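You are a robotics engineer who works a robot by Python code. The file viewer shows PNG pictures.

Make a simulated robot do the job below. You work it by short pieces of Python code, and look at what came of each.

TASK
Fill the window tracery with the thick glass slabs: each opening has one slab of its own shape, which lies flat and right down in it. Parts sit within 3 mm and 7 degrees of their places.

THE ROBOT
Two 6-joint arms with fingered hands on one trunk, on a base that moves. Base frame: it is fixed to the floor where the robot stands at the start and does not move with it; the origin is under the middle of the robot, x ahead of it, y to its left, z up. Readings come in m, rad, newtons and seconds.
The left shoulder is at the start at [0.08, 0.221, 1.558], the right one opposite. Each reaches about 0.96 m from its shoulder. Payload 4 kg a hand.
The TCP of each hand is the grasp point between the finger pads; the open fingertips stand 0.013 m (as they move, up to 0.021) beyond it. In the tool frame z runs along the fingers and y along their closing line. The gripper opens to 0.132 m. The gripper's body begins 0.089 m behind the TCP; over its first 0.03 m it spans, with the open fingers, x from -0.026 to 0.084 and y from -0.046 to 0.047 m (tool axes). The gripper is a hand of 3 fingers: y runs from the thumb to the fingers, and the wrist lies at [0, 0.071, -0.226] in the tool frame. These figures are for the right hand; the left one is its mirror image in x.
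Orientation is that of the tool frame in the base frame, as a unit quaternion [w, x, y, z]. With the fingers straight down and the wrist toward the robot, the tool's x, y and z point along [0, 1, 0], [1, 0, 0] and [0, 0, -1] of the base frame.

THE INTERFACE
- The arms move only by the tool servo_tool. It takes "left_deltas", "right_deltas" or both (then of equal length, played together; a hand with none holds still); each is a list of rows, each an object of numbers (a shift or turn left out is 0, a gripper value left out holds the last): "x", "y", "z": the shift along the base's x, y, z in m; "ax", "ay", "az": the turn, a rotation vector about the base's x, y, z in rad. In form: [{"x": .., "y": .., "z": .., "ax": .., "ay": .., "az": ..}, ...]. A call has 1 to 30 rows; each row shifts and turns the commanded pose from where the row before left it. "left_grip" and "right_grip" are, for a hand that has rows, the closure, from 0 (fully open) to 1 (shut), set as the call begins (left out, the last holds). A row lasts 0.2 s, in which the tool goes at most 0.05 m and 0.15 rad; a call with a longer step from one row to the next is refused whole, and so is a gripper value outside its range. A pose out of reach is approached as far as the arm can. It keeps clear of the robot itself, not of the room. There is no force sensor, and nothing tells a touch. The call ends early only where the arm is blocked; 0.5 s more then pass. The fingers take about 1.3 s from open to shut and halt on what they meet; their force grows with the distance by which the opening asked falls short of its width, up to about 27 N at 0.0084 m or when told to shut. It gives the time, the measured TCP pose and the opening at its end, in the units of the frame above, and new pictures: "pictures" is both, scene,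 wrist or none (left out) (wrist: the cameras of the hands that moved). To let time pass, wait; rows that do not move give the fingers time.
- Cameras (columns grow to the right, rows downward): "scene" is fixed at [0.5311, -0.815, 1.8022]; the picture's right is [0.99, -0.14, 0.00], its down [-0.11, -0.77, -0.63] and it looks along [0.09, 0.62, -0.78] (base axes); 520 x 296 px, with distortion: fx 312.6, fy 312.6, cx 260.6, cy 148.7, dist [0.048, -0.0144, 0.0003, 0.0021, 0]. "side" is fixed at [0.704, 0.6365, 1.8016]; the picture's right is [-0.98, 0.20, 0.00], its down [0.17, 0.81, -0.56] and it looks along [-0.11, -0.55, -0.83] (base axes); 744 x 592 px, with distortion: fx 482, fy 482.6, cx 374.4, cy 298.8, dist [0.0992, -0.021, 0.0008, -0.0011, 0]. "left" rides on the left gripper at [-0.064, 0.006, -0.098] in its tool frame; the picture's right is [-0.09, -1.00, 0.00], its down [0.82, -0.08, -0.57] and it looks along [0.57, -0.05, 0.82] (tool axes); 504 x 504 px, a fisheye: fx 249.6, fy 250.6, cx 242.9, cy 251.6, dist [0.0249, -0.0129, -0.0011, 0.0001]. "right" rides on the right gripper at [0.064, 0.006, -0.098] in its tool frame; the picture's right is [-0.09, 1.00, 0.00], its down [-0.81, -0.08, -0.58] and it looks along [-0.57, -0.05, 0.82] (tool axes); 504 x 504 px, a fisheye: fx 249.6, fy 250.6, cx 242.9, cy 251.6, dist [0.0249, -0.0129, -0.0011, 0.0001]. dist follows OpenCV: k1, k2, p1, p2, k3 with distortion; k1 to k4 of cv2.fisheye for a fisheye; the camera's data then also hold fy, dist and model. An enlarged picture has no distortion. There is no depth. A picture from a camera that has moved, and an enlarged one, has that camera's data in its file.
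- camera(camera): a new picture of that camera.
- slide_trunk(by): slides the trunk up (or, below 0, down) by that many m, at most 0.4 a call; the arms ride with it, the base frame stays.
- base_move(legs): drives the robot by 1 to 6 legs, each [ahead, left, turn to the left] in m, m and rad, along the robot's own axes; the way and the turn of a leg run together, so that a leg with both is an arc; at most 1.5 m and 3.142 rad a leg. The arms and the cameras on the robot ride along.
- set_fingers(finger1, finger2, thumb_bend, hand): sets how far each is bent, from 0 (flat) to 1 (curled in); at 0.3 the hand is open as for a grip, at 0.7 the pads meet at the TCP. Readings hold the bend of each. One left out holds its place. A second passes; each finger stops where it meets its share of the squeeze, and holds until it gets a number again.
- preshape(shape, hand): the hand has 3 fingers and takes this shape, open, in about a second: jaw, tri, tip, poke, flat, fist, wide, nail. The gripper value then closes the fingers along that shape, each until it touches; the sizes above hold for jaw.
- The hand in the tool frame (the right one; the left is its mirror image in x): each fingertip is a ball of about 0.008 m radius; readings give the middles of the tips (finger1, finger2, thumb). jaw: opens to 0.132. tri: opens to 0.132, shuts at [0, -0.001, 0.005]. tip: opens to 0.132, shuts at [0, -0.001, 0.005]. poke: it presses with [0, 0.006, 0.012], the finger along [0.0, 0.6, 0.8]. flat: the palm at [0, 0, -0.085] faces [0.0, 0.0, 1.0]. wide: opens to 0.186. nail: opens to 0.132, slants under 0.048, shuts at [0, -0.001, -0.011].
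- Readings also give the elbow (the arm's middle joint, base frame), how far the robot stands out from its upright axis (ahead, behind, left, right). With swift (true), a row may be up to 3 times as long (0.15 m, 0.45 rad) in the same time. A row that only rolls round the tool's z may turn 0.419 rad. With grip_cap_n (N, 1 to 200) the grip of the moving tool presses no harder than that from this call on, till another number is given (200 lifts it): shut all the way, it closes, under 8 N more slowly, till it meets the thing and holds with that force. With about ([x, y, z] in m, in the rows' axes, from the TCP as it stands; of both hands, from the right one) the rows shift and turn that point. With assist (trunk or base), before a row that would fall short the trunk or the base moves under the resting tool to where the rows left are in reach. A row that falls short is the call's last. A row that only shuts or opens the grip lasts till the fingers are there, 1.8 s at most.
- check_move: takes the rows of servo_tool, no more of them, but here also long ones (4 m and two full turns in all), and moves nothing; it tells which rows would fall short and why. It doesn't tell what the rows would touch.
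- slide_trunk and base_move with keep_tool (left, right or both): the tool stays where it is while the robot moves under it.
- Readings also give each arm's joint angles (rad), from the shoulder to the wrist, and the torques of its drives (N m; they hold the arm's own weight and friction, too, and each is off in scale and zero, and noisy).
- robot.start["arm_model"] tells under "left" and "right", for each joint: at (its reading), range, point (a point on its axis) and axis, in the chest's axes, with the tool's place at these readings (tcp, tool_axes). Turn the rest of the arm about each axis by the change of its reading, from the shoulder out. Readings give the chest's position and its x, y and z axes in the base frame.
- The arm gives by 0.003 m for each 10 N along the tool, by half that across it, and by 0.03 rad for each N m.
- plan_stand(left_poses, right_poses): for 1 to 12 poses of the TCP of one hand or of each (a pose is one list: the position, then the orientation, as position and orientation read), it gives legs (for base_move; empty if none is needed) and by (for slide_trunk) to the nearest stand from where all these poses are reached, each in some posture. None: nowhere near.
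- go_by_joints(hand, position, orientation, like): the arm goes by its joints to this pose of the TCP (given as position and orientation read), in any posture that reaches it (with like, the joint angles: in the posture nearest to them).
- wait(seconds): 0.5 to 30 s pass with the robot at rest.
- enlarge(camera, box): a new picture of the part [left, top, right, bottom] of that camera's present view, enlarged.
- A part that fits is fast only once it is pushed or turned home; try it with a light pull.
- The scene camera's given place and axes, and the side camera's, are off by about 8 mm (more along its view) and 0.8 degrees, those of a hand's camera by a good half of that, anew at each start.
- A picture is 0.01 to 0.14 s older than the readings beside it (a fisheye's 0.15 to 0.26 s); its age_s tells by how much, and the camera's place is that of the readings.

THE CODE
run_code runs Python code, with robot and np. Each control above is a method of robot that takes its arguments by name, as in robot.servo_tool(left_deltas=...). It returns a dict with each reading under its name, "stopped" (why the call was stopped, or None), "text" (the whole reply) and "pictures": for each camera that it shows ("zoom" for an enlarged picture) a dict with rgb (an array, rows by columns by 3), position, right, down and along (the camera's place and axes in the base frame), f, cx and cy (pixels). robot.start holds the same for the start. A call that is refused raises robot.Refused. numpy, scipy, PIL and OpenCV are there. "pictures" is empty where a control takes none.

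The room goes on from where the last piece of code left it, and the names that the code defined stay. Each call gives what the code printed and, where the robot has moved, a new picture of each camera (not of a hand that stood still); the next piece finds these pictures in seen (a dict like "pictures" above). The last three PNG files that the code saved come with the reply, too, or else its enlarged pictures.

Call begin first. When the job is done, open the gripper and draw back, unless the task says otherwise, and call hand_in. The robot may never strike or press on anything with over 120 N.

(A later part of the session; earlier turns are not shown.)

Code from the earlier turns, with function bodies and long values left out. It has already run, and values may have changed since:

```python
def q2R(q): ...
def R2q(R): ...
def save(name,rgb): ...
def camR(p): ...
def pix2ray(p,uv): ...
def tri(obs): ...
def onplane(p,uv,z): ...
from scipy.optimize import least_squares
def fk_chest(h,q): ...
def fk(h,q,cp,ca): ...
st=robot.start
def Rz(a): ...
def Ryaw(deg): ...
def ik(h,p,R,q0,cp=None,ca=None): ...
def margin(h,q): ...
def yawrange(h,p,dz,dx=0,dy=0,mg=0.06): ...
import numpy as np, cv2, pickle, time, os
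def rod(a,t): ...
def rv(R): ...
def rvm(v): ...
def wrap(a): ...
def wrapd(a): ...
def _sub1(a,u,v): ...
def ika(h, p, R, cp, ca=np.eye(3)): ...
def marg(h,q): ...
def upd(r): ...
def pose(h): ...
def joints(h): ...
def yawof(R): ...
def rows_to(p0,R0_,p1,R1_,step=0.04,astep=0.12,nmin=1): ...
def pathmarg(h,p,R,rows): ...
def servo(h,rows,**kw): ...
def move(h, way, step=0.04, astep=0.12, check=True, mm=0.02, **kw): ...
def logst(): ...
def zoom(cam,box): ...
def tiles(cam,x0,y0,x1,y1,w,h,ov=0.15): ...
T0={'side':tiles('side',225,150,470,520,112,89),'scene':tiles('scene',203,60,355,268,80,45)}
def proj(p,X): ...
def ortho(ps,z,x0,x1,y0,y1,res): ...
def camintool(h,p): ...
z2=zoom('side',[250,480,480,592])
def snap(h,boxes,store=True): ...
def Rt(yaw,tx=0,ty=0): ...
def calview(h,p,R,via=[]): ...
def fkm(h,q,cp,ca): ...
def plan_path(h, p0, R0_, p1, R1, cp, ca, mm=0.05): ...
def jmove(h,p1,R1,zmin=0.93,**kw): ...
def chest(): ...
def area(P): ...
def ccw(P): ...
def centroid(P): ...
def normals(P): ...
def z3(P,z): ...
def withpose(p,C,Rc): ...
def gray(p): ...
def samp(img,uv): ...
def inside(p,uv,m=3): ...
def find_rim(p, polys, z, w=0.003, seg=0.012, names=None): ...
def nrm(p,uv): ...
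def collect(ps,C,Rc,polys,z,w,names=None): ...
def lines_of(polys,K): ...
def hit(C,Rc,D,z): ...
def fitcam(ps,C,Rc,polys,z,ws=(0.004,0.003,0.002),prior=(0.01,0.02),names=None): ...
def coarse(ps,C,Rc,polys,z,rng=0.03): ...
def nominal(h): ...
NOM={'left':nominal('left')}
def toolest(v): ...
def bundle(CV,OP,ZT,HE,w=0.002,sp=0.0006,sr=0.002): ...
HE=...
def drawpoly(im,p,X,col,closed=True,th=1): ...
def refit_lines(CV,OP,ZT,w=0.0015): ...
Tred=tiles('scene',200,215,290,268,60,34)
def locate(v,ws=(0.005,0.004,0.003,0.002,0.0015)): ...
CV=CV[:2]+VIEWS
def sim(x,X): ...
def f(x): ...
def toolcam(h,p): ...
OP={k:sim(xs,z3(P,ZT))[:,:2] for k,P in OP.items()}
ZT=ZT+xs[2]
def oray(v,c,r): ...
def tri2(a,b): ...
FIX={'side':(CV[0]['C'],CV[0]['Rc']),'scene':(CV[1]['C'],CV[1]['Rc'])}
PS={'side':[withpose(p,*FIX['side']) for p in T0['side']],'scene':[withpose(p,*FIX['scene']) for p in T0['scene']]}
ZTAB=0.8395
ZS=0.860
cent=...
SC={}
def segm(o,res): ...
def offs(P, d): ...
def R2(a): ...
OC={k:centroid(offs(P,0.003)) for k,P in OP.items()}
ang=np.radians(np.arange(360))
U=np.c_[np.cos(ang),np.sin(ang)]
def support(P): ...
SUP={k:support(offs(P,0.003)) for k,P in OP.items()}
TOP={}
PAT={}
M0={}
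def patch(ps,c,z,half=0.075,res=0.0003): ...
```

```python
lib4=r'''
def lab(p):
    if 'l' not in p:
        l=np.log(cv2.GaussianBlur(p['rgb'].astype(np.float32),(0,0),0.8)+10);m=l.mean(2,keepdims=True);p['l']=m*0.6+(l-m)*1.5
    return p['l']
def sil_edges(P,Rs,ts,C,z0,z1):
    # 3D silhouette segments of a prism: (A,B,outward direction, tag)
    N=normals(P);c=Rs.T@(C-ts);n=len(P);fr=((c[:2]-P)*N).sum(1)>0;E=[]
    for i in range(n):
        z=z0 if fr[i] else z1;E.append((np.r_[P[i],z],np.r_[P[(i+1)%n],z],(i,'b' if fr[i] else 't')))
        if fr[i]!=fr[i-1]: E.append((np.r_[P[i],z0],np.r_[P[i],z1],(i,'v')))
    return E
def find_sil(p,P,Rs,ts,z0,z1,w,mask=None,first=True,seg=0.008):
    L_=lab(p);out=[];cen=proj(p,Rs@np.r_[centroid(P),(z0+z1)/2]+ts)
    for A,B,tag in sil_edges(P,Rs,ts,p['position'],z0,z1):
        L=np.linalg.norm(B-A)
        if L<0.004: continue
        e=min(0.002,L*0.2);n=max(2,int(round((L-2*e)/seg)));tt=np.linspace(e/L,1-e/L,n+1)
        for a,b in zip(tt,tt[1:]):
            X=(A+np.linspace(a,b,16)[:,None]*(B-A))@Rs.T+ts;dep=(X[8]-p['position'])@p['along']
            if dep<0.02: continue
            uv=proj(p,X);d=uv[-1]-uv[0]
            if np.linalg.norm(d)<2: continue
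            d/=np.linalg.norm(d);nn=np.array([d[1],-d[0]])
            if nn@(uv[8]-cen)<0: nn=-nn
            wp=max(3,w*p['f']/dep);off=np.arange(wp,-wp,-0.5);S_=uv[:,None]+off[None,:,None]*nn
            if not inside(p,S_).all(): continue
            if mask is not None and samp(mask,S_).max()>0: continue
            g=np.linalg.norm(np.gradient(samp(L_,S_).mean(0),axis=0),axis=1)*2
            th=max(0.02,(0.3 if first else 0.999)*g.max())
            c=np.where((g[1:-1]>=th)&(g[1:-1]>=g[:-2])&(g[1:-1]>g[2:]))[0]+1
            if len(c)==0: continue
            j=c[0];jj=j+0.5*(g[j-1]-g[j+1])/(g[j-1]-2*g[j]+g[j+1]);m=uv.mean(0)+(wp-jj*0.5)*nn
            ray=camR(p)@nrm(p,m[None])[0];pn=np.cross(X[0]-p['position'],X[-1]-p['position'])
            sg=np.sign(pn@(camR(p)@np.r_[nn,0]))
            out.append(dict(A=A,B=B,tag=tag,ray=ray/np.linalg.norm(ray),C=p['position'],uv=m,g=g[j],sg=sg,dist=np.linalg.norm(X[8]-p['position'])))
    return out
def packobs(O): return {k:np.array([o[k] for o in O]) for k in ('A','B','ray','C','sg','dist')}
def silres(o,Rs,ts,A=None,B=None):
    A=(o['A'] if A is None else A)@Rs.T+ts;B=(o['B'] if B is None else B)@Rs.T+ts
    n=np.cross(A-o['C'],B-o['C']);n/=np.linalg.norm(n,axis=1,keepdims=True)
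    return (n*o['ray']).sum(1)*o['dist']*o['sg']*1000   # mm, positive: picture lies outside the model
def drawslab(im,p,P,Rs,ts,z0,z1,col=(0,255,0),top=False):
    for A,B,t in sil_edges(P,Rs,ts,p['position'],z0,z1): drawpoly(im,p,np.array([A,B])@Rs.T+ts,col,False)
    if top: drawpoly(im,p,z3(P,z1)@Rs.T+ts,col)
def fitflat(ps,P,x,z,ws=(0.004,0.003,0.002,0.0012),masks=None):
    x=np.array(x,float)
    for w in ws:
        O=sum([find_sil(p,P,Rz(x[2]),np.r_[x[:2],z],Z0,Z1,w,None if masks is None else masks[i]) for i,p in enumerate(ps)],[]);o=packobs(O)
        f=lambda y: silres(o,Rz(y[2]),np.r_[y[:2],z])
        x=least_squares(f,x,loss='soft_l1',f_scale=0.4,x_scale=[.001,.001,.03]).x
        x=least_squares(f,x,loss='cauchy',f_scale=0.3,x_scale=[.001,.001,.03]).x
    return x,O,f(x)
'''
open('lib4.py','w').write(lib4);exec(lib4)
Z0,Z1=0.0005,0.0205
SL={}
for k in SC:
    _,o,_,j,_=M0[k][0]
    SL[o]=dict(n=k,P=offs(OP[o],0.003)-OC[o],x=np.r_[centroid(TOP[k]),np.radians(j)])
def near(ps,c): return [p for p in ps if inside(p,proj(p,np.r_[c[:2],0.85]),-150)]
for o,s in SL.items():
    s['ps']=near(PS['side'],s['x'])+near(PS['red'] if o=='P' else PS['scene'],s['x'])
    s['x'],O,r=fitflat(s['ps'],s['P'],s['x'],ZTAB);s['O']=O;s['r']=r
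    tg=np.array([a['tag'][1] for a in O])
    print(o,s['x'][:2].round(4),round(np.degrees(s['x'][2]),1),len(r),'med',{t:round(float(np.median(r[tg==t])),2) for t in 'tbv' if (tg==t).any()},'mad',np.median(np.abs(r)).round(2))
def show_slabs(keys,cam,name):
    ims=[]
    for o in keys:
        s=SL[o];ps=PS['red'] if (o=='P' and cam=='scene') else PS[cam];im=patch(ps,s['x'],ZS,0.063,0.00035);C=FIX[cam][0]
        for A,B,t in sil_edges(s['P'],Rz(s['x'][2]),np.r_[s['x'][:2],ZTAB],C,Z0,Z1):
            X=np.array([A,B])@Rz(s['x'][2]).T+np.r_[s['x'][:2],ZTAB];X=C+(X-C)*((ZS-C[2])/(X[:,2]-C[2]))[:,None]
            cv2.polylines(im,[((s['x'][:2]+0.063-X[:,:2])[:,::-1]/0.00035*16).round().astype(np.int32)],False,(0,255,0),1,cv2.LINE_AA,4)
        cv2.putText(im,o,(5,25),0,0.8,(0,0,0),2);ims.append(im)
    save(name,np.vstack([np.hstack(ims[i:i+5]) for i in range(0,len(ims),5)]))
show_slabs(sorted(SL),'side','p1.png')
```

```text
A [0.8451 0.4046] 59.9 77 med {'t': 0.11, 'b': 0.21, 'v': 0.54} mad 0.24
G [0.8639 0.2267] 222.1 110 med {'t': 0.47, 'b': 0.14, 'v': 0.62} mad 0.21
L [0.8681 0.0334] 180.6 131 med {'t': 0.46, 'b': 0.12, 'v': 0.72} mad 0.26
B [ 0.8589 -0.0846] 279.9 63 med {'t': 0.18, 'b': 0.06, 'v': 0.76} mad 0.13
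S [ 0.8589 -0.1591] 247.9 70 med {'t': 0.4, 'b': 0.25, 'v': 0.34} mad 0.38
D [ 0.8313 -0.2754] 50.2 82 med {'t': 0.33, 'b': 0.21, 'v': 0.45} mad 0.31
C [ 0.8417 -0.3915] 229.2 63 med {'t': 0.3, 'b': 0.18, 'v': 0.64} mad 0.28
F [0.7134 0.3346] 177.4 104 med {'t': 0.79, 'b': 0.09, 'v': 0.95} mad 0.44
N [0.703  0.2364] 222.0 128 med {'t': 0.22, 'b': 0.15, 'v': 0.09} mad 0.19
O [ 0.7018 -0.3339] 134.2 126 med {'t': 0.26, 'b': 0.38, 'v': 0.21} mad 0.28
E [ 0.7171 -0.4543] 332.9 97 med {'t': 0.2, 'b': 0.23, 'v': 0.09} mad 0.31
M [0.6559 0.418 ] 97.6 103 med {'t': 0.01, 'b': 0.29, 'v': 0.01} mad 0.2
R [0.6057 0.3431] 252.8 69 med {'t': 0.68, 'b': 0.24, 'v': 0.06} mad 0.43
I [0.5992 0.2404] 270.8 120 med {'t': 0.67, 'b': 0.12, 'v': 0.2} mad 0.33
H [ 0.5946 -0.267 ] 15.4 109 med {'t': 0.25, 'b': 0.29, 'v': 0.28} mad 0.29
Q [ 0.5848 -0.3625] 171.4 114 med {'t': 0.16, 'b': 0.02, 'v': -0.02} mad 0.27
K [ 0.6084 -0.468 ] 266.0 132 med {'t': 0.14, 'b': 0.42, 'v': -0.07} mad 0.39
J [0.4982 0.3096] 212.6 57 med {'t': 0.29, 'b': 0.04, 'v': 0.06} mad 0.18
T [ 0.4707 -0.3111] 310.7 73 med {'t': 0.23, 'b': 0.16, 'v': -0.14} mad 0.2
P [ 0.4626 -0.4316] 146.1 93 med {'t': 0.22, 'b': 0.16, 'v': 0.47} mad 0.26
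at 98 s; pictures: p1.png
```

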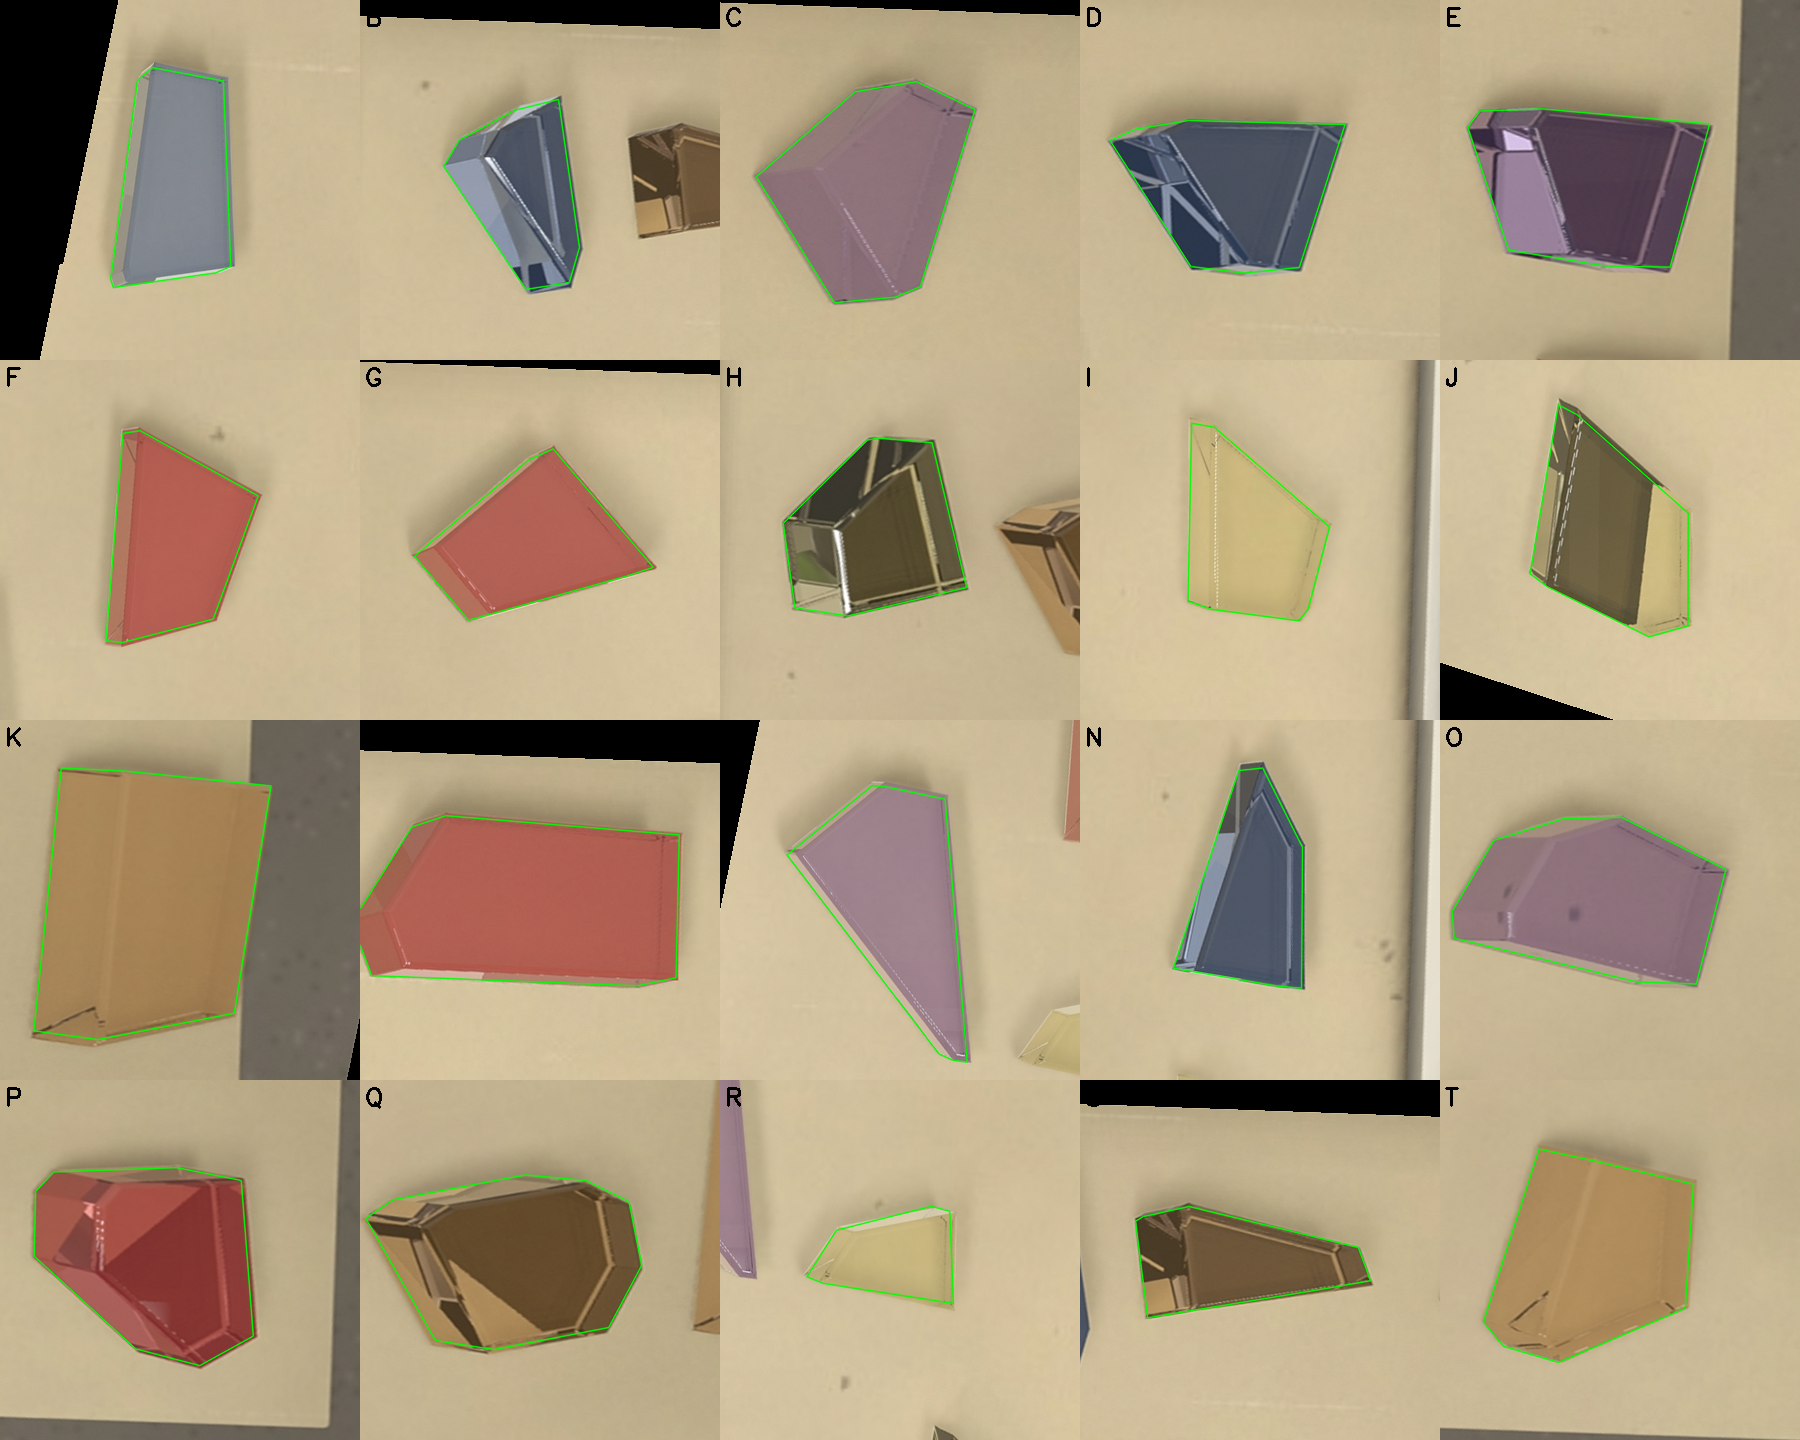

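```python
def trial(d,z0,z1):
    global Z0,Z1
    Z0,Z1=z0,z1;rows=[];cols=[];Js=[];rr=[]
    for j,(o,s) in enumerate(SL.items()):
        s['P']=offs(OP[o],d)-OC[o];s['x'],O,r=fitflat(s['ps'],s['P'],s['x'],ZTAB,ws=(0.002,0.0015));s['O']=O;s['r']=r;ob=packobs(O)
        tg=np.array([a['tag'][1] for a in O]);f=lambda y,A=None,B=None: silres(ob,Rz(y[2]),np.r_[y[:2],ZTAB],A,B)
        J=np.zeros((len(r),3+60))
        for i in range(3): e=np.zeros(3);e[i]=1e-4;J[:,3+3*j+i]=(f(s['x']+e)-r)/0.1
        Nn=normals(s['P']);dn=np.array([np.r_[Nn[a['tag'][0]],0] for a in O])*1e-4
        J[:,0]=(f(s['x'],ob['A']-dn,ob['B']-dn)-r)/0.1;dz=np.array([0,0,1e-4]);g=(f(s['x'],ob['A']+dz,ob['B']+dz)-r)/0.1
        J[:,1]=g*(tg=='b');J[:,2]=g*(tg=='t');Js.append(J[tg!='v']);rr.append(r[tg!='v'])
    J=np.vstack(Js);r=np.concatenate(rr);x=least_squares(lambda x:r+J@x,np.zeros(63),jac=lambda x:J,loss='cauchy',f_scale=0.25).x
    print('mad',np.median(np.abs(r)).round(3),'->',np.median(np.abs(r+J@x)).round(3),x[:3]);return d+x[0]/1000,z0+x[1]/1000,z1+x[2]/1000
par=(0.0025,0.0007,0.0205)
for i in range(2): par=trial(*par);print(np.array(par)*1000)
DI=par[0];trial(*par)
for o,s in SL.items():
    tg=[a['tag'] for a in s['O']];print(o,[round(float(np.median([r for r,t in zip(s['r'],tg) if t[0]==i and t[1]!='v'] or [9])),1) for i in range(len(s['P']))],(np.linalg.norm(np.roll(s['P'],-1,0)-s['P'],axis=1)*1000).round())
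```

```text
mad 0.165 -> 0.149 [-0.158   0.4368 -0.1332]
[ 2.342   1.1368 20.3668]
mad 0.159 -> 0.146 [-0.0034 -0.0108 -0.0074]
[ 2.3385  1.126  20.3594]
mad 0.16 -> 0.145 [-0.0009  0.0013  0.0002]
A [0.2, 0.2, 9.0, 0.1, 9.0, 0.1] [66. 26.  2. 71.  4. 38.]
G [-0.1, -0.1, -0.0, 9.0, -0.0] [55. 31. 59.  1. 55.]
L [-0.2, -0.2, -0.1, -0.2, -0.1] [83. 41. 21. 96. 51.]
B [-0.1, -0.1, -0.3, -0.2, -0.2] [11. 55. 14. 53. 24.]
S [9.0, -0.0, -0.2, 0.4, -0.2] [ 4. 36. 64. 14. 62.]
D [0.0, -0.1, -0.1, -0.1, -0.2] [20. 54. 56. 11. 55.]
C [-0.0, 0.2, 0.0, -0.0, -0.1] [48. 54. 10. 66. 24.]
F [0.1, 0.1, 0.0, 0.0] [49. 76. 34. 47.]
N [-0.1, -0.1, -0.1, -0.1] [77. 39. 50. 33.]
O [0.3, -0.2, -0.1, 0.0, 0.5, -0.1] [42. 27. 30. 10. 68. 43.]
E [-0.2, 0.1, -0.1, 0.1, -0.1] [47. 36. 53. 60.  8.]
M [0.1, 0.4, 0.1, 0.1, 0.0] [94. 22. 40. 90.  6.]
R [0.2, 0.2, 0.3, 0.2] [21. 48. 34. 36.]
I [0.2, 0.1, 0.1, 0.1, -0.0] [66. 32.  6. 30. 55.]
H [0.0, -0.1, 0.1, -0.2, 0.1] [44. 53.  5. 43. 31.]
Q [0.1, 0.7, 0.2, -0.2, 0.0, 0.1, -0.0] [23. 17. 49. 13. 51. 42. 25.]
K [0.0, -0.1, -0.0, 0.1] [96. 50. 82. 52.]
J [-0.1, 0.2, -0.0, 0.2, -0.0] [54. 63. 40. 15. 40.]
T [0.5, 0.1, 0.1, 0.0, 0.2] [12. 49. 45. 37. 66.]
P [0.1, 0.4, 0.0, 0.1, 0.3, -0.1] [56. 45. 10. 24. 50. 22.]
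at 98 s; pictures: none, as the robot has not moved
```

```python
pickle.dump(dict(OP=OP,OC=OC,ZT=ZT,HE=HE,NOM=NOM,FIX=FIX,SLx={o:s['x'] for o,s in SL.items()},DI=DI,Z0=Z0,Z1=Z1),open('model.pkl','wb'))
from scipy.spatial import distance
def segd(X,A,B):
    d=B-A;t=np.clip(((X-A)@d)/(d@d),0,1);return np.linalg.norm(X-A-t[...,None]*d,axis=-1)
def polyd(X,P):
    X=np.atleast_2d(X);d=np.min([segd(X,P[i],P[(i+1)%len(P)]) for i in range(len(P))],0)
    ins=((X[:,None]-P[None])*normals(P)[None]).sum(2).max(1)<0;return np.where(ins,-d,d)
SEAT={o:SL[o]['P']+OC[o] for o in SL}
print('gaps',[round(1000*min(polyd(SEAT[a],SEAT[b]).min(),polyd(SEAT[b],SEAT[a]).min()),1) for a,b in ('KL','LM','QP','GH','OA','RS')])
move('right',[([0.57,-0.05,1.0],Rt(-100))])
GT={}
rows=[]
for g in (0.0,0.2,0.35,0.5,0.6,0.7,0.8,0.9):
    r=upd(robot.servo_tool(right_deltas=[{}]*3,right_grip=g));print(g,r['right_width'],r['right_bend'],r['right_fingertips']);rows.append((g,r['right_width'],r['right_fingertips']))
    if g==0.6: za=zoom('side',[310,170,420,290]);zb=zoom('right',[130,150,370,390])
GT['right']=rows
r=upd(robot.servo_tool(right_deltas=[{}]*3,right_grip=0.5))
zs=withpose(zoom('side',[200,20,330,180]),*FIX['side']);save('p1.png',np.hstack([za['rgb'][:504],zb['rgb']]));save('p2.png',zs['rgb'])
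```

```text
gaps [np.float64(15.4), np.float64(15.3), np.float64(15.5), np.float64(15.4), np.float64(15.3), np.float64(15.4)]
0.0 0.1319 [0.3, 0.3, 0.3] [[0.0114, 0.0735, 0.0043], [-0.0121, 0.0732, 0.0047], [0.0004, -0.0753, 0.0034]]
0.2 0.1037 [0.38, 0.38, 0.39] [[0.0117, 0.0604, 0.0052], [-0.0124, 0.0608, 0.0051], [0.0002, -0.0626, 0.0034]]
0.35 0.085 [0.44, 0.44, 0.44] [[0.0112, 0.0505, 0.005], [-0.0121, 0.0509, 0.0048], [-0.0003, -0.051, 0.0037]]
0.5 0.0652 [0.5, 0.5, 0.5] [[0.0116, 0.0408, 0.0052], [-0.0121, 0.0409, 0.0045], [-0.0002, -0.0424, 0.0043]]
0.6 0.053 [0.54, 0.54, 0.54] [[0.0126, 0.0334, 0.0054], [-0.0123, 0.0335, 0.0048], [0.0, -0.0351, 0.0042]]
0.7 0.0401 [0.59, 0.58, 0.58] [[0.012, 0.0276, 0.0057], [-0.0118, 0.0281, 0.0049], [0.0013, -0.0289, 0.0037]]
0.8 0.0261 [0.62, 0.63, 0.62] [[0.0121, 0.021, 0.0045], [-0.0118, 0.0203, 0.0055], [0.0006, -0.0226, 0.003]]
0.9 0.0138 [0.66, 0.66, 0.66] [[0.0123, 0.0129, 0.0044], [-0.0115, 0.0154, 0.0049], [-0.0002, -0.0152, 0.0042]]
at 111 s; pictures: scene, right, side, p1.png, p2.png
```

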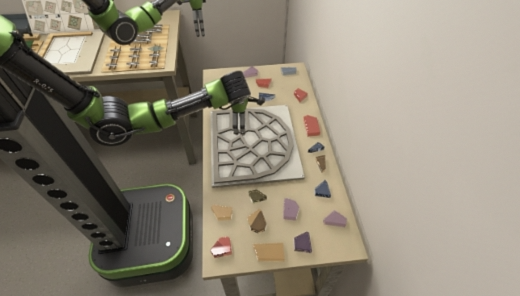

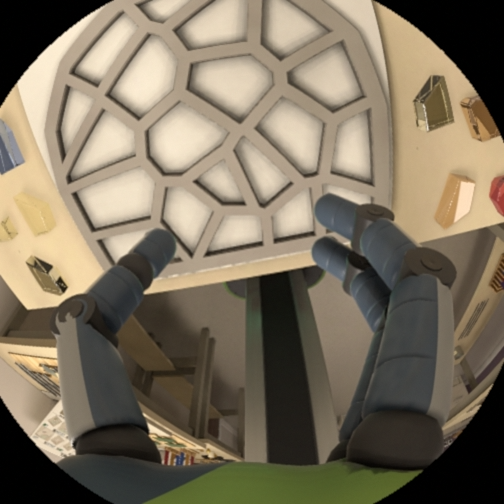

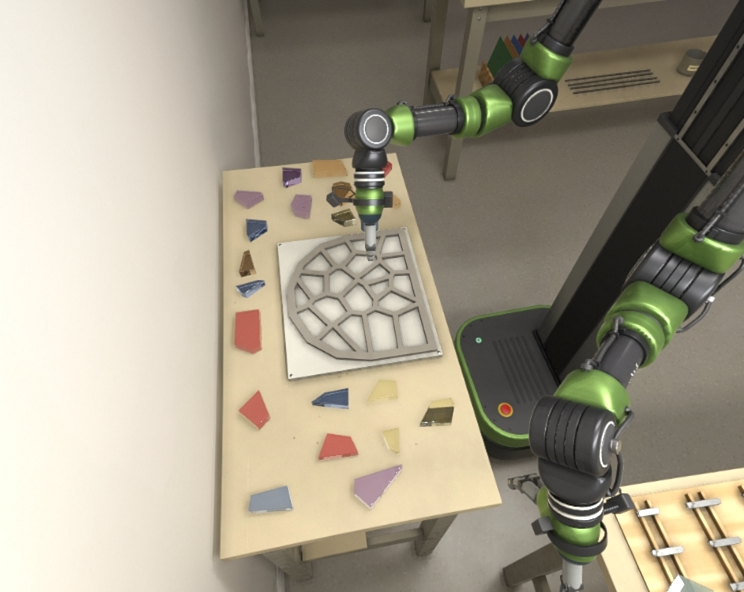

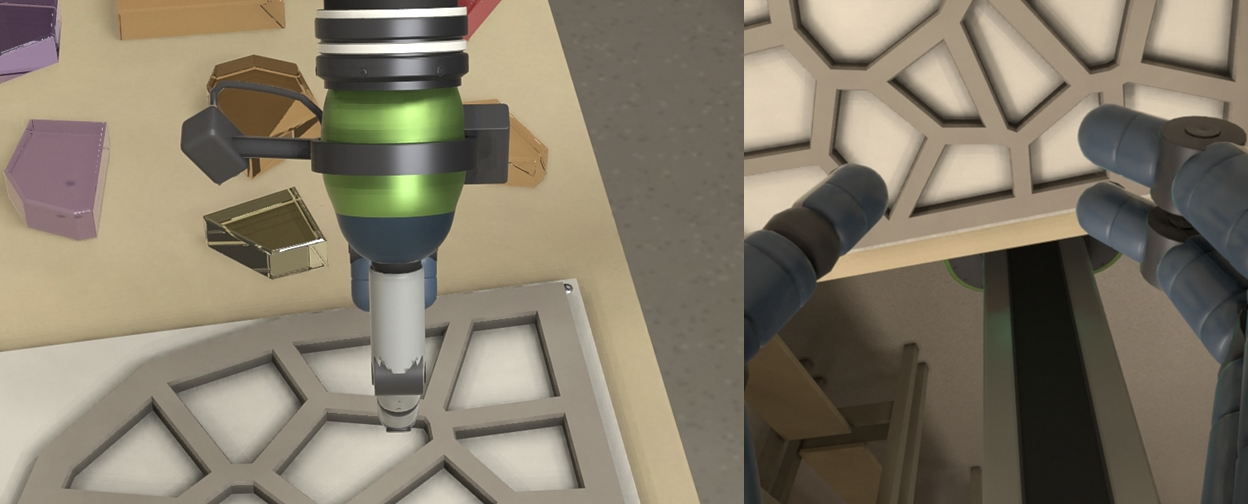

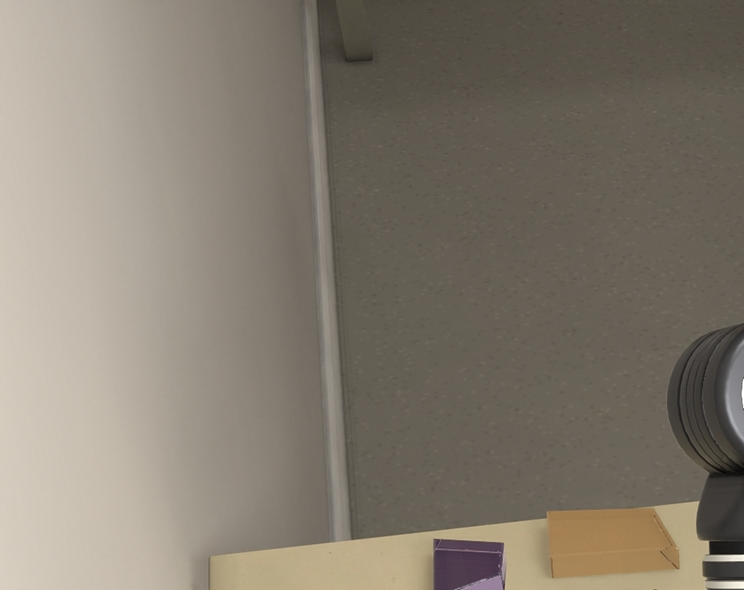

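```python
print('wall foot',onplane(zs,[[352,538],[318,0]],0),'skirt top',onplane(zs,[[332,540],[304,0]],0.08),'table corner',onplane(zs,[[210,557]],ZTAB))
print(onplane(withpose(z2,*FIX['side']),[[128,590],[120,520]],0))
RF,RT_=0.008,0.0088
def contact(Q,x,r,sg):
    # ball of radius r on the line tool-x = x coming from sg*y; Q in (x,y) tool plan coords, ccw
    N=normals(Q);best=None
    for i in range(len(Q)):
        A,B=Q[i],Q[(i+1)%len(Q)];n=N[i]
        if n[1]*sg>0.05:
            y=(r+n@A-n[0]*x)/n[1];c=np.array([x,y])-r*n;L=np.linalg.norm(B-A);t=(c-A)@(B-A)/L
            if 0<=t<=L and (best is None or y*sg>best[0]*sg): best=(y,c,n,i,min(t,L-t))
    return best
def grasps(o):
    P=SL[o]['P'];G=[]
    for ph in range(0,360,3):
        ey=np.array([np.cos(np.radians(ph)),np.sin(np.radians(ph))]);ex=np.array([ey[1],-ey[0]])
        Q=np.c_[P@ex,P@ey]
        for u in np.arange(-0.022,0.0221,0.001):
            cs=[contact(Q,u+0.012,RF,1),contact(Q,u-0.012,RF,1),contact(Q,u,RT_,-1)]
            if any(c is None for c in cs): continue
            vm=min(c[4] for c in cs)
            if vm<0.003: continue
            an=np.array([np.arctan2(c[2][0]*s,c[2][1]*s) for c,s in zip(cs,(1,1,-1))])
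            if np.abs(an).max()>0.75: continue
            # least friction angle that balances the squeeze
            a=np.linspace(0.35,0.65,7)[:,None];t1=np.tan(an[0]+np.linspace(-0.6,0.6,41))[None]
            f1=np.stack([-a*t1,-a+0*t1],-1);c1,c2,c3=cs[0][1]-cs[2][1],cs[1][1]-cs[2][1],None
            m1=c1[0]*f1[...,1]-c1[1]*f1[...,0];f2y=-(1-a)+0*t1;f2x=(m1+c2[0]*f2y)/c2[1]
            f3x=-f1[...,0]-f2x
            e=np.maximum(np.maximum(np.abs(np.arctan(t1)-an[0])+0*a,np.abs(np.arctan(f2x/f2y)-an[1])),np.abs(np.arctan(f3x)-an[2]))
            yf=(cs[0][0]+cs[1][0])/2-RF;yt=cs[2][0]+RT_
            G.append(dict(o=o,ph=ph,u=u,c=ex*u+ey*(yf+yt)/2,w=yf-yt,fr=np.degrees(e.min()),an=np.degrees(an),vm=vm,dy=cs[0][0]-cs[1][0],
              tips=np.array([ex*(u+0.012)+ey*cs[0][0],ex*(u-0.012)+ey*cs[1][0],ex*u+ey*cs[2][0]]),ey=ey,edges=tuple(c[3] for c in cs),wmax=2*max(cs[0][0]-RF-(yf+yt)/2,cs[1][0]-RF-(yf+yt)/2)))
    return G
t=time.time();GR={o:grasps(o) for o in sorted(SL)};print(time.time()-t)
for o,G in GR.items():
    for g in G:
        tp=g['tips']+OC[o];e=g['ey']*np.array([[1],[1],[-1]]);g['clr']={}
        for b in SEAT:
            if b!=o and np.linalg.norm(OC[b]-OC[o])<0.13:
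                d=np.minimum(polyd(tp,SEAT[b]),polyd(tp+e*0.003,SEAT[b]))-[RF,RF,RT_]
                if d.min()<0.001: g['clr'][b]=d
        g['cost']=g['fr']+0.3*np.abs(g['an']).max()+max(0,0.007-g['vm'])*1500+abs(g['u'])*300+abs(g['dy'])*300+max(0,g['w']-0.075)*300
    best={}
    for g in G:
        k=''.join(sorted(b if g['clr'][b][2]<0.001 else b.lower() for b in g['clr']))
        if k not in best or g['cost']<best[k]['cost']: best[k]=g
    print(o,len(G),[(k,int(g['cost']),int(g['fr']),int(g['w']*1000)) for k,g in sorted(best.items(),key=lambda a:a[1]['cost'])[:9]])
```

```text
wall foot [[ 0.8775 -1.5375  0.    ]
 [ 0.8227 -3.0756  0.    ]] skirt top [[ 0.8972 -1.4424  0.08  ]
 [ 0.8425 -2.9158  0.08  ]] table corner [[ 0.9059 -0.5245  0.8395]]
[[0.9408 0.4862 0.    ]
 [0.942  0.4249 0.    ]]
51.168482303619385
A 1426 [('o', 7, 5, 33), ('O', 7, 5, 33), ('Bn', 15, 9, 71), ('no', 47, 29, 39), ('N', 61, 38, 35)]
B 820 [('co', 16, 0, 23), ('C', 19, 13, 24), ('c', 21, 13, 21), ('O', 34, 19, 25), ('ao', 52, 26, 16), ('A', 61, 35, 19), ('Ac', 70, 45, 32)]
C 1172 [('Bdp', 17, 4, 41), ('Pb', 21, 1, 51), ('Od', 23, 3, 65), ('Dbo', 25, 7, 52), ('Bp', 26, 16, 39), ('p', 30, 13, 57), ('Db', 36, 25, 45), ('op', 36, 17, 67), ('Bd', 39, 24, 34)]
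D 997 [('P', 5, 3, 50), ('cp', 27, 12, 47), ('ep', 32, 9, 58), ('Ec', 36, 25, 49), ('Ce', 38, 25, 45), ('C', 42, 28, 43), ('e', 43, 27, 58), ('c', 44, 28, 36), ('E', 52, 29, 51)]
E 924 [('Fd', 3, 2, 50), ('Df', 7, 2, 51), ('pt', 19, 1, 55), ('P', 22, 10, 61), ('T', 25, 17, 52), ('t', 25, 17, 52), ('Dft', 38, 25, 50), ('Fdp', 42, 19, 49), ('Td', 51, 33, 47)]
F 1169 [('T', 11, 8, 39), ('t', 12, 8, 39), ('Eg', 32, 22, 62), ('Ge', 37, 22, 62), ('gt', 37, 22, 41), ('et', 46, 27, 33), ('G', 51, 33, 41), ('g', 55, 34, 28), ('E', 60, 36, 30)]
G 1005 [('h', 0, 0, 54), ('H', 7, 0, 54), ('F', 18, 12, 44), ('f', 18, 12, 44), ('Hf', 39, 23, 52), ('Fh', 52, 32, 34)]
H 637 [('Ig', 5, 3, 42), ('Gi', 12, 3, 42), ('s', 23, 16, 43), ('S', 25, 15, 38), ('Gis', 28, 13, 39), ('Sg', 46, 30, 33), ('Gs', 48, 30, 25)]
I 776 [('R', 10, 7, 40), ('r', 18, 7, 39), ('jr', 18, 5, 37), ('Hj', 25, 17, 48), ('Jh', 28, 10, 43), ('RS', 36, 18, 38), ('J', 38, 25, 37), ('j', 41, 25, 28)]
J 1038 [('Li', 7, 5, 47), ('Il', 9, 5, 48), ('Rk', 12, 8, 51), ('Kr', 13, 8, 49), ('Ikl', 31, 16, 44), ('Kir', 34, 16, 47), ('Rkl', 37, 21, 47), ('Kqr', 39, 18, 44), ('Ilq', 40, 23, 51)]
K 2149 [('l', 3, 2, 49), ('L', 3, 2, 49), ('j', 16, 8, 87), ('J', 16, 8, 87), ('jl', 50, 30, 52)]
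L 2194 [('Km', 2, 1, 53), ('Mk', 2, 1, 53), ('jq', 18, 0, 99), ('Q', 25, 11, 101), ('j', 29, 15, 97), ('J', 30, 15, 92), ('Mjk', 37, 16, 53), ('Kmq', 50, 30, 61), ('Jm', 54, 30, 57)]
M 1433 [('Nlq', 18, 1, 47), ('Nl', 24, 16, 41), ('Ln', 24, 17, 41), ('Qn', 34, 20, 52), ('Ol', 43, 28, 52), ('Lo', 47, 28, 42)]
N 1106 [('M', 13, 9, 30), ('m', 13, 9, 30), ('a', 57, 38, 52), ('Am', 65, 42, 37), ('A', 66, 42, 32)]
O 1157 [('Qa', 9, 6, 50), ('Apq', 11, 4, 48), ('Aq', 12, 6, 48), ('Cm', 12, 8, 66), ('Mbc', 12, 1, 68), ('Bm', 21, 10, 70), ('Pa', 24, 15, 49), ('Mcp', 32, 17, 64), ('Qab', 36, 13, 54)]
P 1072 [('Dq', 6, 3, 53), ('Oet', 15, 2, 66), ('Tco', 16, 1, 59), ('Qcd', 19, 7, 51), ('Ot', 21, 13, 63), ('Qde', 29, 12, 51), ('Tc', 32, 22, 55), ('Cq', 32, 21, 49), ('Qc', 34, 22, 42)]
Q 1084 [('Or', 1, 0, 53), ('Ro', 1, 1, 53), ('Pjl', 11, 1, 63), ('Lp', 13, 9, 66), ('Ors', 16, 4, 52), ('Ojr', 20, 8, 51), ('Jop', 21, 3, 61), ('Rmo', 27, 11, 50), ('Jp', 31, 19, 62)]
R 391 [('Js', 18, 12, 26), ('Sj', 19, 12, 26), ('Iq', 33, 17, 36), ('Sij', 40, 21, 18), ('Is', 60, 33, 16), ('Qij', 62, 38, 32), ('Qs', 63, 42, 29)]
S 1115 [('Rt', 17, 12, 27), ('Tr', 17, 12, 27), ('Qh', 23, 14, 62), ('Hr', 55, 35, 33), ('Rh', 61, 35, 23)]
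T 1178 [('Es', 10, 7, 44), ('Se', 12, 7, 43), ('Pfh', 19, 1, 66), ('Sef', 19, 4, 41), ('Pfgh', 21, 1, 66), ('Pfg', 21, 1, 66), ('Pf', 27, 18, 59), ('Ehs', 30, 13, 49), ('Fp', 32, 18, 54)]
at 111 s; pictures: none, as the robot has not moved
```

```python
pside=withpose(seen['side'],*FIX['side']);psc=withpose(seen['scene'],*FIX['scene'])
print('estop',tri([(pside,[505,409]),(psc,[170,197])]),'col',onplane(psc,[[127,247],[131,207]],0.27),onplane(pside,[[537,335]],0.27))
keys=sorted(GR)
CL={}
for o,G in GR.items():
    best={}
    for g in G:
        g['T']=frozenset(b for b in g['clr'] if g['clr'][b][2]<0.001);g['F']=frozenset(b for b in g['clr'] if g['clr'][b][:2].min()<0.001)
        k=(g['T'],g['F'])
        if k not in best or g['cost']<best[k]['cost']: best[k]=g
    CL[o]=list(best.values())
def gcost(g,placed): return g['cost']+max(0,g['fr']-12)*1.5+(200 if g['T']&placed else 0)+(22 if g['F']&placed else 0)
from functools import lru_cache
NB={o:frozenset().union(*[g['T']|g['F'] for g in CL[o]]) for o in keys}
@lru_cache(None)
def ocost(o,pl): return min(gcost(g,pl) for g in CL[o])
def total(order):
    pl=frozenset();c=0
    for o in order: c+=ocost(o,pl&NB[o]);pl=pl|{o}
    return c
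rng=np.random.default_rng(0);bestall=[]
for rep in range(4):
    od=list(rng.permutation(keys));c=total(od);bo,bc=od[:],c
    for it in range(40000):
        T=25*(1-it/40000)+0.5;i,j=rng.integers(0,20,2);n=od[:];n.insert(j,n.pop(i));c2=total(n)
        if c2<c or rng.random()<np.exp((c-c2)/T):
            od,c=n,c2
            if c<bc: bo,bc=od[:],c
    bestall.append((bc,''.join(bo)));print(round(bc),''.join(bo))
od=min(bestall)[1];pl=frozenset()
for o in od:
    g=min(CL[o],key=lambda g:gcost(g,pl));print(o,int(g['cost']),'fr',int(g['fr']),'an',g['an'].round(),'w',int(g['w']*1000),'vm',round(g['vm']*1000),'T',''.join(g['T']),'F',''.join(g['F']),'BLOCK' if g['F']&pl else '','ph',g['ph'],'pick',round(wrapd(g['ph']+np.degrees(SL[o]['x'][2]))));pl=pl|{o}
```

```text
estop [0.1521 0.1351 0.2631] col [[-0.0494 -0.1256  0.27  ]
 [-0.0553  0.1002  0.27  ]] [[-0.0573 -0.1047  0.27  ]]
414 RTASNBCKQEDPJHOGFMLI
406 BTCERSHQJDPLAOGFMKNI
409 RTEJSAHBCGKDQIPLFOMN
408 SAHIBEQCGRFJTLDPKOMN
B 16 fr 0 an [ 34. -30.  -4.] w 23 vm 5 T  F CO  ph 174 pick 94
T 10 fr 7 an [ 5.  5. -9.] w 44 vm 10 T E F S  ph 126 pick 77
C 23 fr 3 an [ 38. -43.   6.] w 65 vm 5 T O F D  ph 291 pick 160
E 3 fr 2 an [-1. -1.  3.] w 50 vm 15 T F F D  ph 21 pick -7
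R 18 fr 12 an [  7.   7. -16.] w 26 vm 7 T J F S  ph 285 pick 175
S 23 fr 14 an [ -2.  -2. -15.] w 62 vm 4 T Q F H  ph 207 pick 94
H 5 fr 3 an [-1. -1.  4.] w 42 vm 10 T I F G  ph 267 pick -78
Q 11 fr 1 an [ 22. -30.   4.] w 63 vm 8 T P F LJ  ph 132 pick -57
J 7 fr 5 an [ 3.  3. -6.] w 47 vm 7 T L F I  ph 231 pick 83
D 5 fr 3 an [-2. -2.  3.] w 50 vm 7 T P F   ph 306 pick -4
P 15 fr 2 an [ 24. -21.  -3.] w 66 vm 5 T O F TE BLOCK ph 240 pick 27
L 2 fr 1 an [-0. -0.  2.] w 53 vm 34 T K F M  ph 357 pick 177
A 7 fr 5 an [-2. -2.  8.] w 33 vm 18 T  F O  ph 210 pick -90
O 12 fr 1 an [ 17. -17.   2.] w 68 vm 5 T M F CB BLOCK ph 303 pick 77
G 18 fr 12 an [-10. -10.  14.] w 44 vm 7 T F F   ph 168 pick 30
F 12 fr 8 an [  5.   5. -10.] w 39 vm 10 T  F T BLOCK ph 78 pick -104
M 18 fr 1 an [ 36. -38.   3.] w 47 vm 7 T N F LQ BLOCK ph 213 pick -49
K 3 fr 2 an [ 2.  2. -1.] w 49 vm 26 T  F L BLOCK ph 357 pick -97
N 13 fr 9 an [  6.   6. -12.] w 30 vm 16 T  F M BLOCK ph 216 pick 78
I 18 fr 7 an [  3.   3. -10.] w 39 vm 3 T  F R BLOCK ph 348 pick -101
at 111 s; pictures: none, as the robot has not moved
```

```python
CP0=np.array(st['chest position'])+[0.004,-0.001,-0.002]
DZS=(0.0,-0.05,-0.10,-0.15,-0.20,-0.25)
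def wallclr(h,p,R,w=0.06):
    sx=-1 if h=='left' else 1
    pts=[((sx*0.064,0.006,-0.098),0.03),((0,0.071,-0.226),0.07),((0,0,-0.11),0.058),((0,w/2+0.03,-0.04),0.02),((0,-w/2-0.03,-0.04),0.02),((0,0.06,-0.07),0.02),((0,-0.06,-0.07),0.02)]
    return min(0.936+0.034*X[1]-X[0]-r for X,r in ((p+R@np.array(a),r) for a,r in pts))
def reach(h,xy,yaw,zs,bx,by=0,mm=0.08):
    R=Ryaw(yaw)
    return tuple(dz for dz in DZS if all(marg(h,ika(h,np.r_[xy,z],R,CP0+[bx,by,dz]))>mm for z in zs))
def slabpoly(o): s=SL[o];return s['P']@R2(s['x'][2]).T+s['x'][:2]
def pickpose(g):
    s=SL[g['o']];return s['x'][:2]+R2(s['x'][2])@g['c'],wrapd(g['ph']+np.degrees(s['x'][2]))
def tableblock(g):
    s=SL[g['o']];Rr=R2(s['x'][2]);tp=g['tips']@Rr.T+s['x'][:2];e=(Rr@g['ey'])*np.array([[1],[1],[-1]])
    X=np.vstack([tp+e*a for a in (0,0.008,0.018)]);out=set()
    for b in SL:
        if b!=g['o'] and np.linalg.norm(SL[b]['x'][:2]-s['x'][:2])<0.15 and polyd(X,slabpoly(b)).min()<0.011: out.add(b)
    return frozenset(out)
CAND={}
for o,G in GR.items():
    best={}
    for g in G:
        k=(g['ph'],g['T'],g['F'])
        if g['cost']<36 and (k not in best or g['cost']<best[k]['cost']): best[k]=g
    CAND[o]=list(best.values())
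t=time.time()
def evalreach(bx):
    for o,G in CAND.items():
        for g in G:
            xy,yw=pickpose(g);g['tb']=tableblock(g);g.setdefault('re',{})
            for h in ('left','right'):
                g['re'][h,bx]=None
                if wallclr(h,np.r_[xy,0.86],Ryaw(yw),g['w']+0.016)<0.005: continue
                a=reach(h,xy,yw,(0.858,0.92),bx)
                if not a: continue
                b=reach(h,OC[o]+g['c'],g['ph'],(0.87,0.925),bx)
                if b: g['re'][h,bx]=(a,b)
evalreach(0.22);print(time.time()-t,sum(len(v) for v in CAND.values()))
for o,G in CAND.items():
    best={}
    for g in G:
        hs=''.join(h[0] for h in ('left','right') if g['re'][h,0.22])
        k=''.join(sorted(g['T']))+''.join(sorted(g['F']-g['T'])).lower()
        if hs and (k not in best or g['cost']<best[k][0]): best[k]=(int(g['cost']),hs,''.join(g['tb']))
    print(o,sorted(best.items(),key=lambda a:a[1])[:7])
```

```text
14.926788568496704 721
A [('o', (7, 'l', '')), ('Bn', (15, 'l', '')), ('O', (17, 'l', ''))]
B [('co', (21, 'r', 'S')), ('c', (21, 'r', 'S'))]
C []
D [('cp', (27, 'lr', '')), ('ep', (32, 'r', ''))]
E [('Df', (7, 'r', 'K')), ('pt', (19, 'r', '')), ('P', (22, 'r', '')), ('t', (25, 'r', '')), ('T', (25, 'r', ''))]
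F [('t', (12, 'l', ''))]
G []
H [('Ig', (5, 'r', 'Q')), ('Gi', (12, 'l', 'Q')), ('s', (23, 'l', '')), ('S', (25, 'lr', '')), ('Gis', (28, 'l', 'Q'))]
I [('R', (10, 'l', '')), ('Jh', (28, 'l', ''))]
J [('Il', (9, 'l', '')), ('Kr', (13, 'r', '')), ('Rk', (18, 'r', '')), ('Li', (28, 'l', '')), ('Ikl', (31, 'l', ''))]
K [('L', (3, 'r', '')), ('l', (12, 'r', '')), ('j', (16, 'r', 'E'))]
L [('J', (30, 'l', ''))]
M [('Nlq', (18, 'l', '')), ('Nl', (24, 'l', '')), ('Qn', (34, 'l', ''))]
N [('m', (13, 'l', '')), ('M', (28, 'l', ''))]
O [('Cm', (12, 'r', '')), ('Mbc', (12, 'r', '')), ('Bm', (21, 'r', '')), ('Qa', (22, 'l', '')), ('Pa', (24, 'l', '')), ('Mcp', (32, 'r', ''))]
P [('Oet', (15, 'lr', '')), ('Tco', (16, 'l', '')), ('Qcd', (19, 'r', '')), ('Ot', (21, 'l', '')), ('Qde', (29, 'r', ''))]
Q [('Or', (5, 'l', '')), ('Lp', (13, 'r', '')), ('Ors', (16, 'l', '')), ('Ro', (22, 'l', '')), ('Rmo', (27, 'l', '')), ('Jp', (31, 'r', ''))]
R [('Js', (18, 'r', ''))]
S []
T [('Es', (10, 'r', '')), ('Se', (13, 'r', '')), ('Pfh', (19, 'lr', '')), ('Sef', (19, 'r', '')), ('Pfg', (21, 'lr', '')), ('Pfgh', (21, 'lr', '')), ('Pf', (27, 'lr', ''))]
at 111 s; pictures: none, as the robot has not moved
```

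```python
BX=0.22
for o,G in CAND.items():
    for g in G: g['pl']={h:reach(h,OC[o]+g['c'],g['ph'],(0.87,0.925),BX) for h in ('left','right')};g['dir']=[h for h in ('left','right') if g['re'][h,BX]]
def gcost(g,placed):
    if not (g['pl']['left'] or g['pl']['right']): return 1000
    return g['cost']+max(0,g['fr']-12)*1.5+(300 if g['T']&placed else 0)+(25 if g['F']&placed else 0)+(0 if g['dir'] and g['tb']<=placed else 7)
NB={o:frozenset().union(*[g['T']|g['F']|g['tb'] for g in CAND[o]]) for o in keys}
@lru_cache(None)
def ocost(o,pl): return min(gcost(g,pl) for g in CAND[o])
def optorder(rest,done=frozenset(),reps=5,N=40000):
    def total(order):
        pl=done;c=0
        for o in order: c+=ocost(o,pl&NB[o]);pl=pl|{o}
        return c
    ba=[]
    for rep in range(reps):
        od=[str(a) for a in rng.permutation(list(rest))];c=total(od);bo,bc=od[:],c
        for it in range(N):
            T=25*(1-it/N)+0.5;i,j=rng.integers(0,len(od),2);n=od[:];n.insert(j,n.pop(i));c2=total(n)
            if c2<c or rng.random()<np.exp((c-c2)/T):
                od,c=n,c2
                if c<bc: bo,bc=od[:],c
        ba.append((round(bc),''.join(bo)))
    print(ba);return min(ba)[1]
def showorder(od,pl=frozenset()):
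    for o in od:
        g=min(CAND[o],key=lambda g:gcost(g,pl));print(o,int(g['cost']),'fr',int(g['fr']),'an',g['an'].round(),'w',int(g['w']*1000),'vm',round(g['vm']*1000),'T',''.join(g['T']),'F',''.join(g['F']),'BLOCK' if g['F']&pl else '','ph',g['ph'],'pick',round(pickpose(g)[1]),'direct',g['dir'] if g['tb']<=pl else [],[h for h in g['pl'] if g['pl'][h]]);pl=pl|{o}
ORD=optorder(keys);showorder(ORD)
def parkpose(h):
    cp,ca=chest();sg=1 if h=='left' else -1;az=75 if h=='left' else -85;q=joints(h)
    p=cp+[0.0747,0.221*sg,0]+0.44*np.array([np.cos(np.radians(az)),np.sin(np.radians(az)),0]);p[2]=max(1.0,cp[2]-0.53)
    yw=az+(130 if q[6]*sg>0 else -130);return p,Ryaw(yw)
print(parkpose('right')[0],onplane(pside,[[450,178],[430,118]],0))
```

```text
[(498, 'GIHAQSKEBFCRTDJPOMLN'), (491, 'SBQCHGIFRADJPTOKLEMN'), (487, 'STQHBIRCJKGEDPAOFLMN'), (499, 'AFITRSJBEGOHCDMKPQLN'), (494, 'IAFGRHTESBCDJKQPLOMN')]
S 17 fr 12 an [-10. -10.  12.] w 27 vm 10 T R F T  ph 291 pick 178 direct [] ['right']
T 19 fr 1 an [ 37. -36.  -0.] w 66 vm 6 T P F FH  ph 216 pick 167 direct ['left', 'right'] ['left', 'right']
Q 5 fr 3 an [5. 5. 5.] w 53 vm 12 T O F R  ph 204 pick 15 direct ['left'] ['left', 'right']
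H 5 fr 3 an [-1. -1.  4.] w 42 vm 10 T I F G  ph 267 pick -78 direct ['right'] ['right']
B 21 fr 5 an [ 37. -27.  -1.] w 23 vm 6 T  F CO  ph 177 pick 97 direct ['right'] ['left', 'right']
I 10 fr 7 an [-7. -7.  6.] w 40 vm 8 T R F   ph 171 pick 82 direct ['left'] ['left', 'right']
R 18 fr 12 an [  7.   7. -16.] w 26 vm 7 T J F S BLOCK ph 285 pick 175 direct ['right'] ['right']
C 23 fr 3 an [ 38. -43.   6.] w 65 vm 5 T O F D  ph 291 pick 160 direct [] ['right']
J 13 fr 8 an [-4. -4. 11.] w 49 vm 7 T K F R BLOCK ph 297 pick 149 direct ['right'] ['right']
K 3 fr 2 an [-1. -1.  2.] w 49 vm 31 T L F   ph 177 pick 83 direct ['right'] ['left', 'right']
G 18 fr 12 an [-10. -10.  14.] w 44 vm 7 T F F   ph 168 pick 30 direct [] ['left', 'right']
E 7 fr 2 an [ 3.  3. -1.] w 51 vm 6 T D F F  ph 201 pick 173 direct ['right'] ['left', 'right']
D 5 fr 3 an [-2. -2.  3.] w 50 vm 7 T P F   ph 306 pick -4 direct [] ['right']
P 15 fr 2 an [ 24. -21.  -3.] w 66 vm 5 T O F TE BLOCK ph 240 pick 27 direct ['left', 'right'] ['left', 'right']
A 7 fr 5 an [-2. -2.  8.] w 33 vm 18 T  F O  ph 210 pick -90 direct ['left'] ['left']
O 12 fr 1 an [ 17. -17.   2.] w 68 vm 5 T M F CB BLOCK ph 303 pick 77 direct ['right'] ['right']
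F 12 fr 8 an [  5.   5. -10.] w 39 vm 10 T  F T BLOCK ph 78 pick -104 direct ['left'] ['left']
L 2 fr 1 an [ 2.  2. -0.] w 53 vm 22 T M F K BLOCK ph 177 pick -3 direct [] ['left', 'right']
M 18 fr 1 an [ 36. -38.   3.] w 47 vm 7 T N F LQ BLOCK ph 213 pick -49 direct ['left'] ['left']
N 13 fr 9 an [  6.   6. -12.] w 30 vm 16 T  F M BLOCK ph 216 pick 78 direct ['left'] ['left']
[ 0.1213 -0.6595  1.026 ] [[-0.1135 -1.2471  0.    ]
 [-0.1441 -1.7652  0.    ]]
at 111 s; pictures: none, as the robot has not moved
```

```python
print(jmove('right',[0.42,-0.35,1.03],Rt(-150)))
print(jmove('right',*parkpose('right')))
r=upd(robot.base_move(legs=[[0.22,0,0]]));print(r['stopped'],r['robot x, y, heading'],r['chest position'],r['left_position'],r['right_position'])
print(jmove('left',[0.62,0.1,1.0],Rt(-160)));upd(robot.wait(seconds=0.5))
def prep(v):
    p=v['ps'][0];C,Rc=p['position'].copy(),camR(p);U_,_,Vt=np.linalg.svd(Rc);v['C0'],v['Rc0']=C,U_@Vt
    v['Pe'],v['Re']=toolest(v);tc,Rm=HE[v['h']];v['C'],v['Rc']=v['Pe']+v['Re']@tc,v['Re']@Rm;return v
v=prep(snap('left',[[142,60,342,260]],False))
C,Rc,n,med,fr=fitcam(v['ps'],v['C'],v['Rc'],OP,ZT);print((C-v['C'])*1000,np.degrees(rv(Rc@v['Rc'].T)),n,med,fr)
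save('p0.png',np.zeros((8,8,3)))
```

```text
[-1.     -1.8     3.3     0.1566  0.042   0.0978]
[-0.8485  1.9257 -2.7    -0.1545  0.0487  0.0261]
None [0.2222, -0.0009, 0.004] [0.2321, 0.0002, 1.5586] [0.6726, 0.5714, 1.0284] [0.3453, -0.656, 1.0236]
[-4.5    -0.9     0.2    -0.0281  0.1595  0.1098]
[ 0.0878  0.3759 -0.0731] [ 0.0269 -0.0436  0.044 ] 131 0.12737850964398795 0.9847328244274809
at 122 s; pictures: scene, right, left, side, p0.png
```

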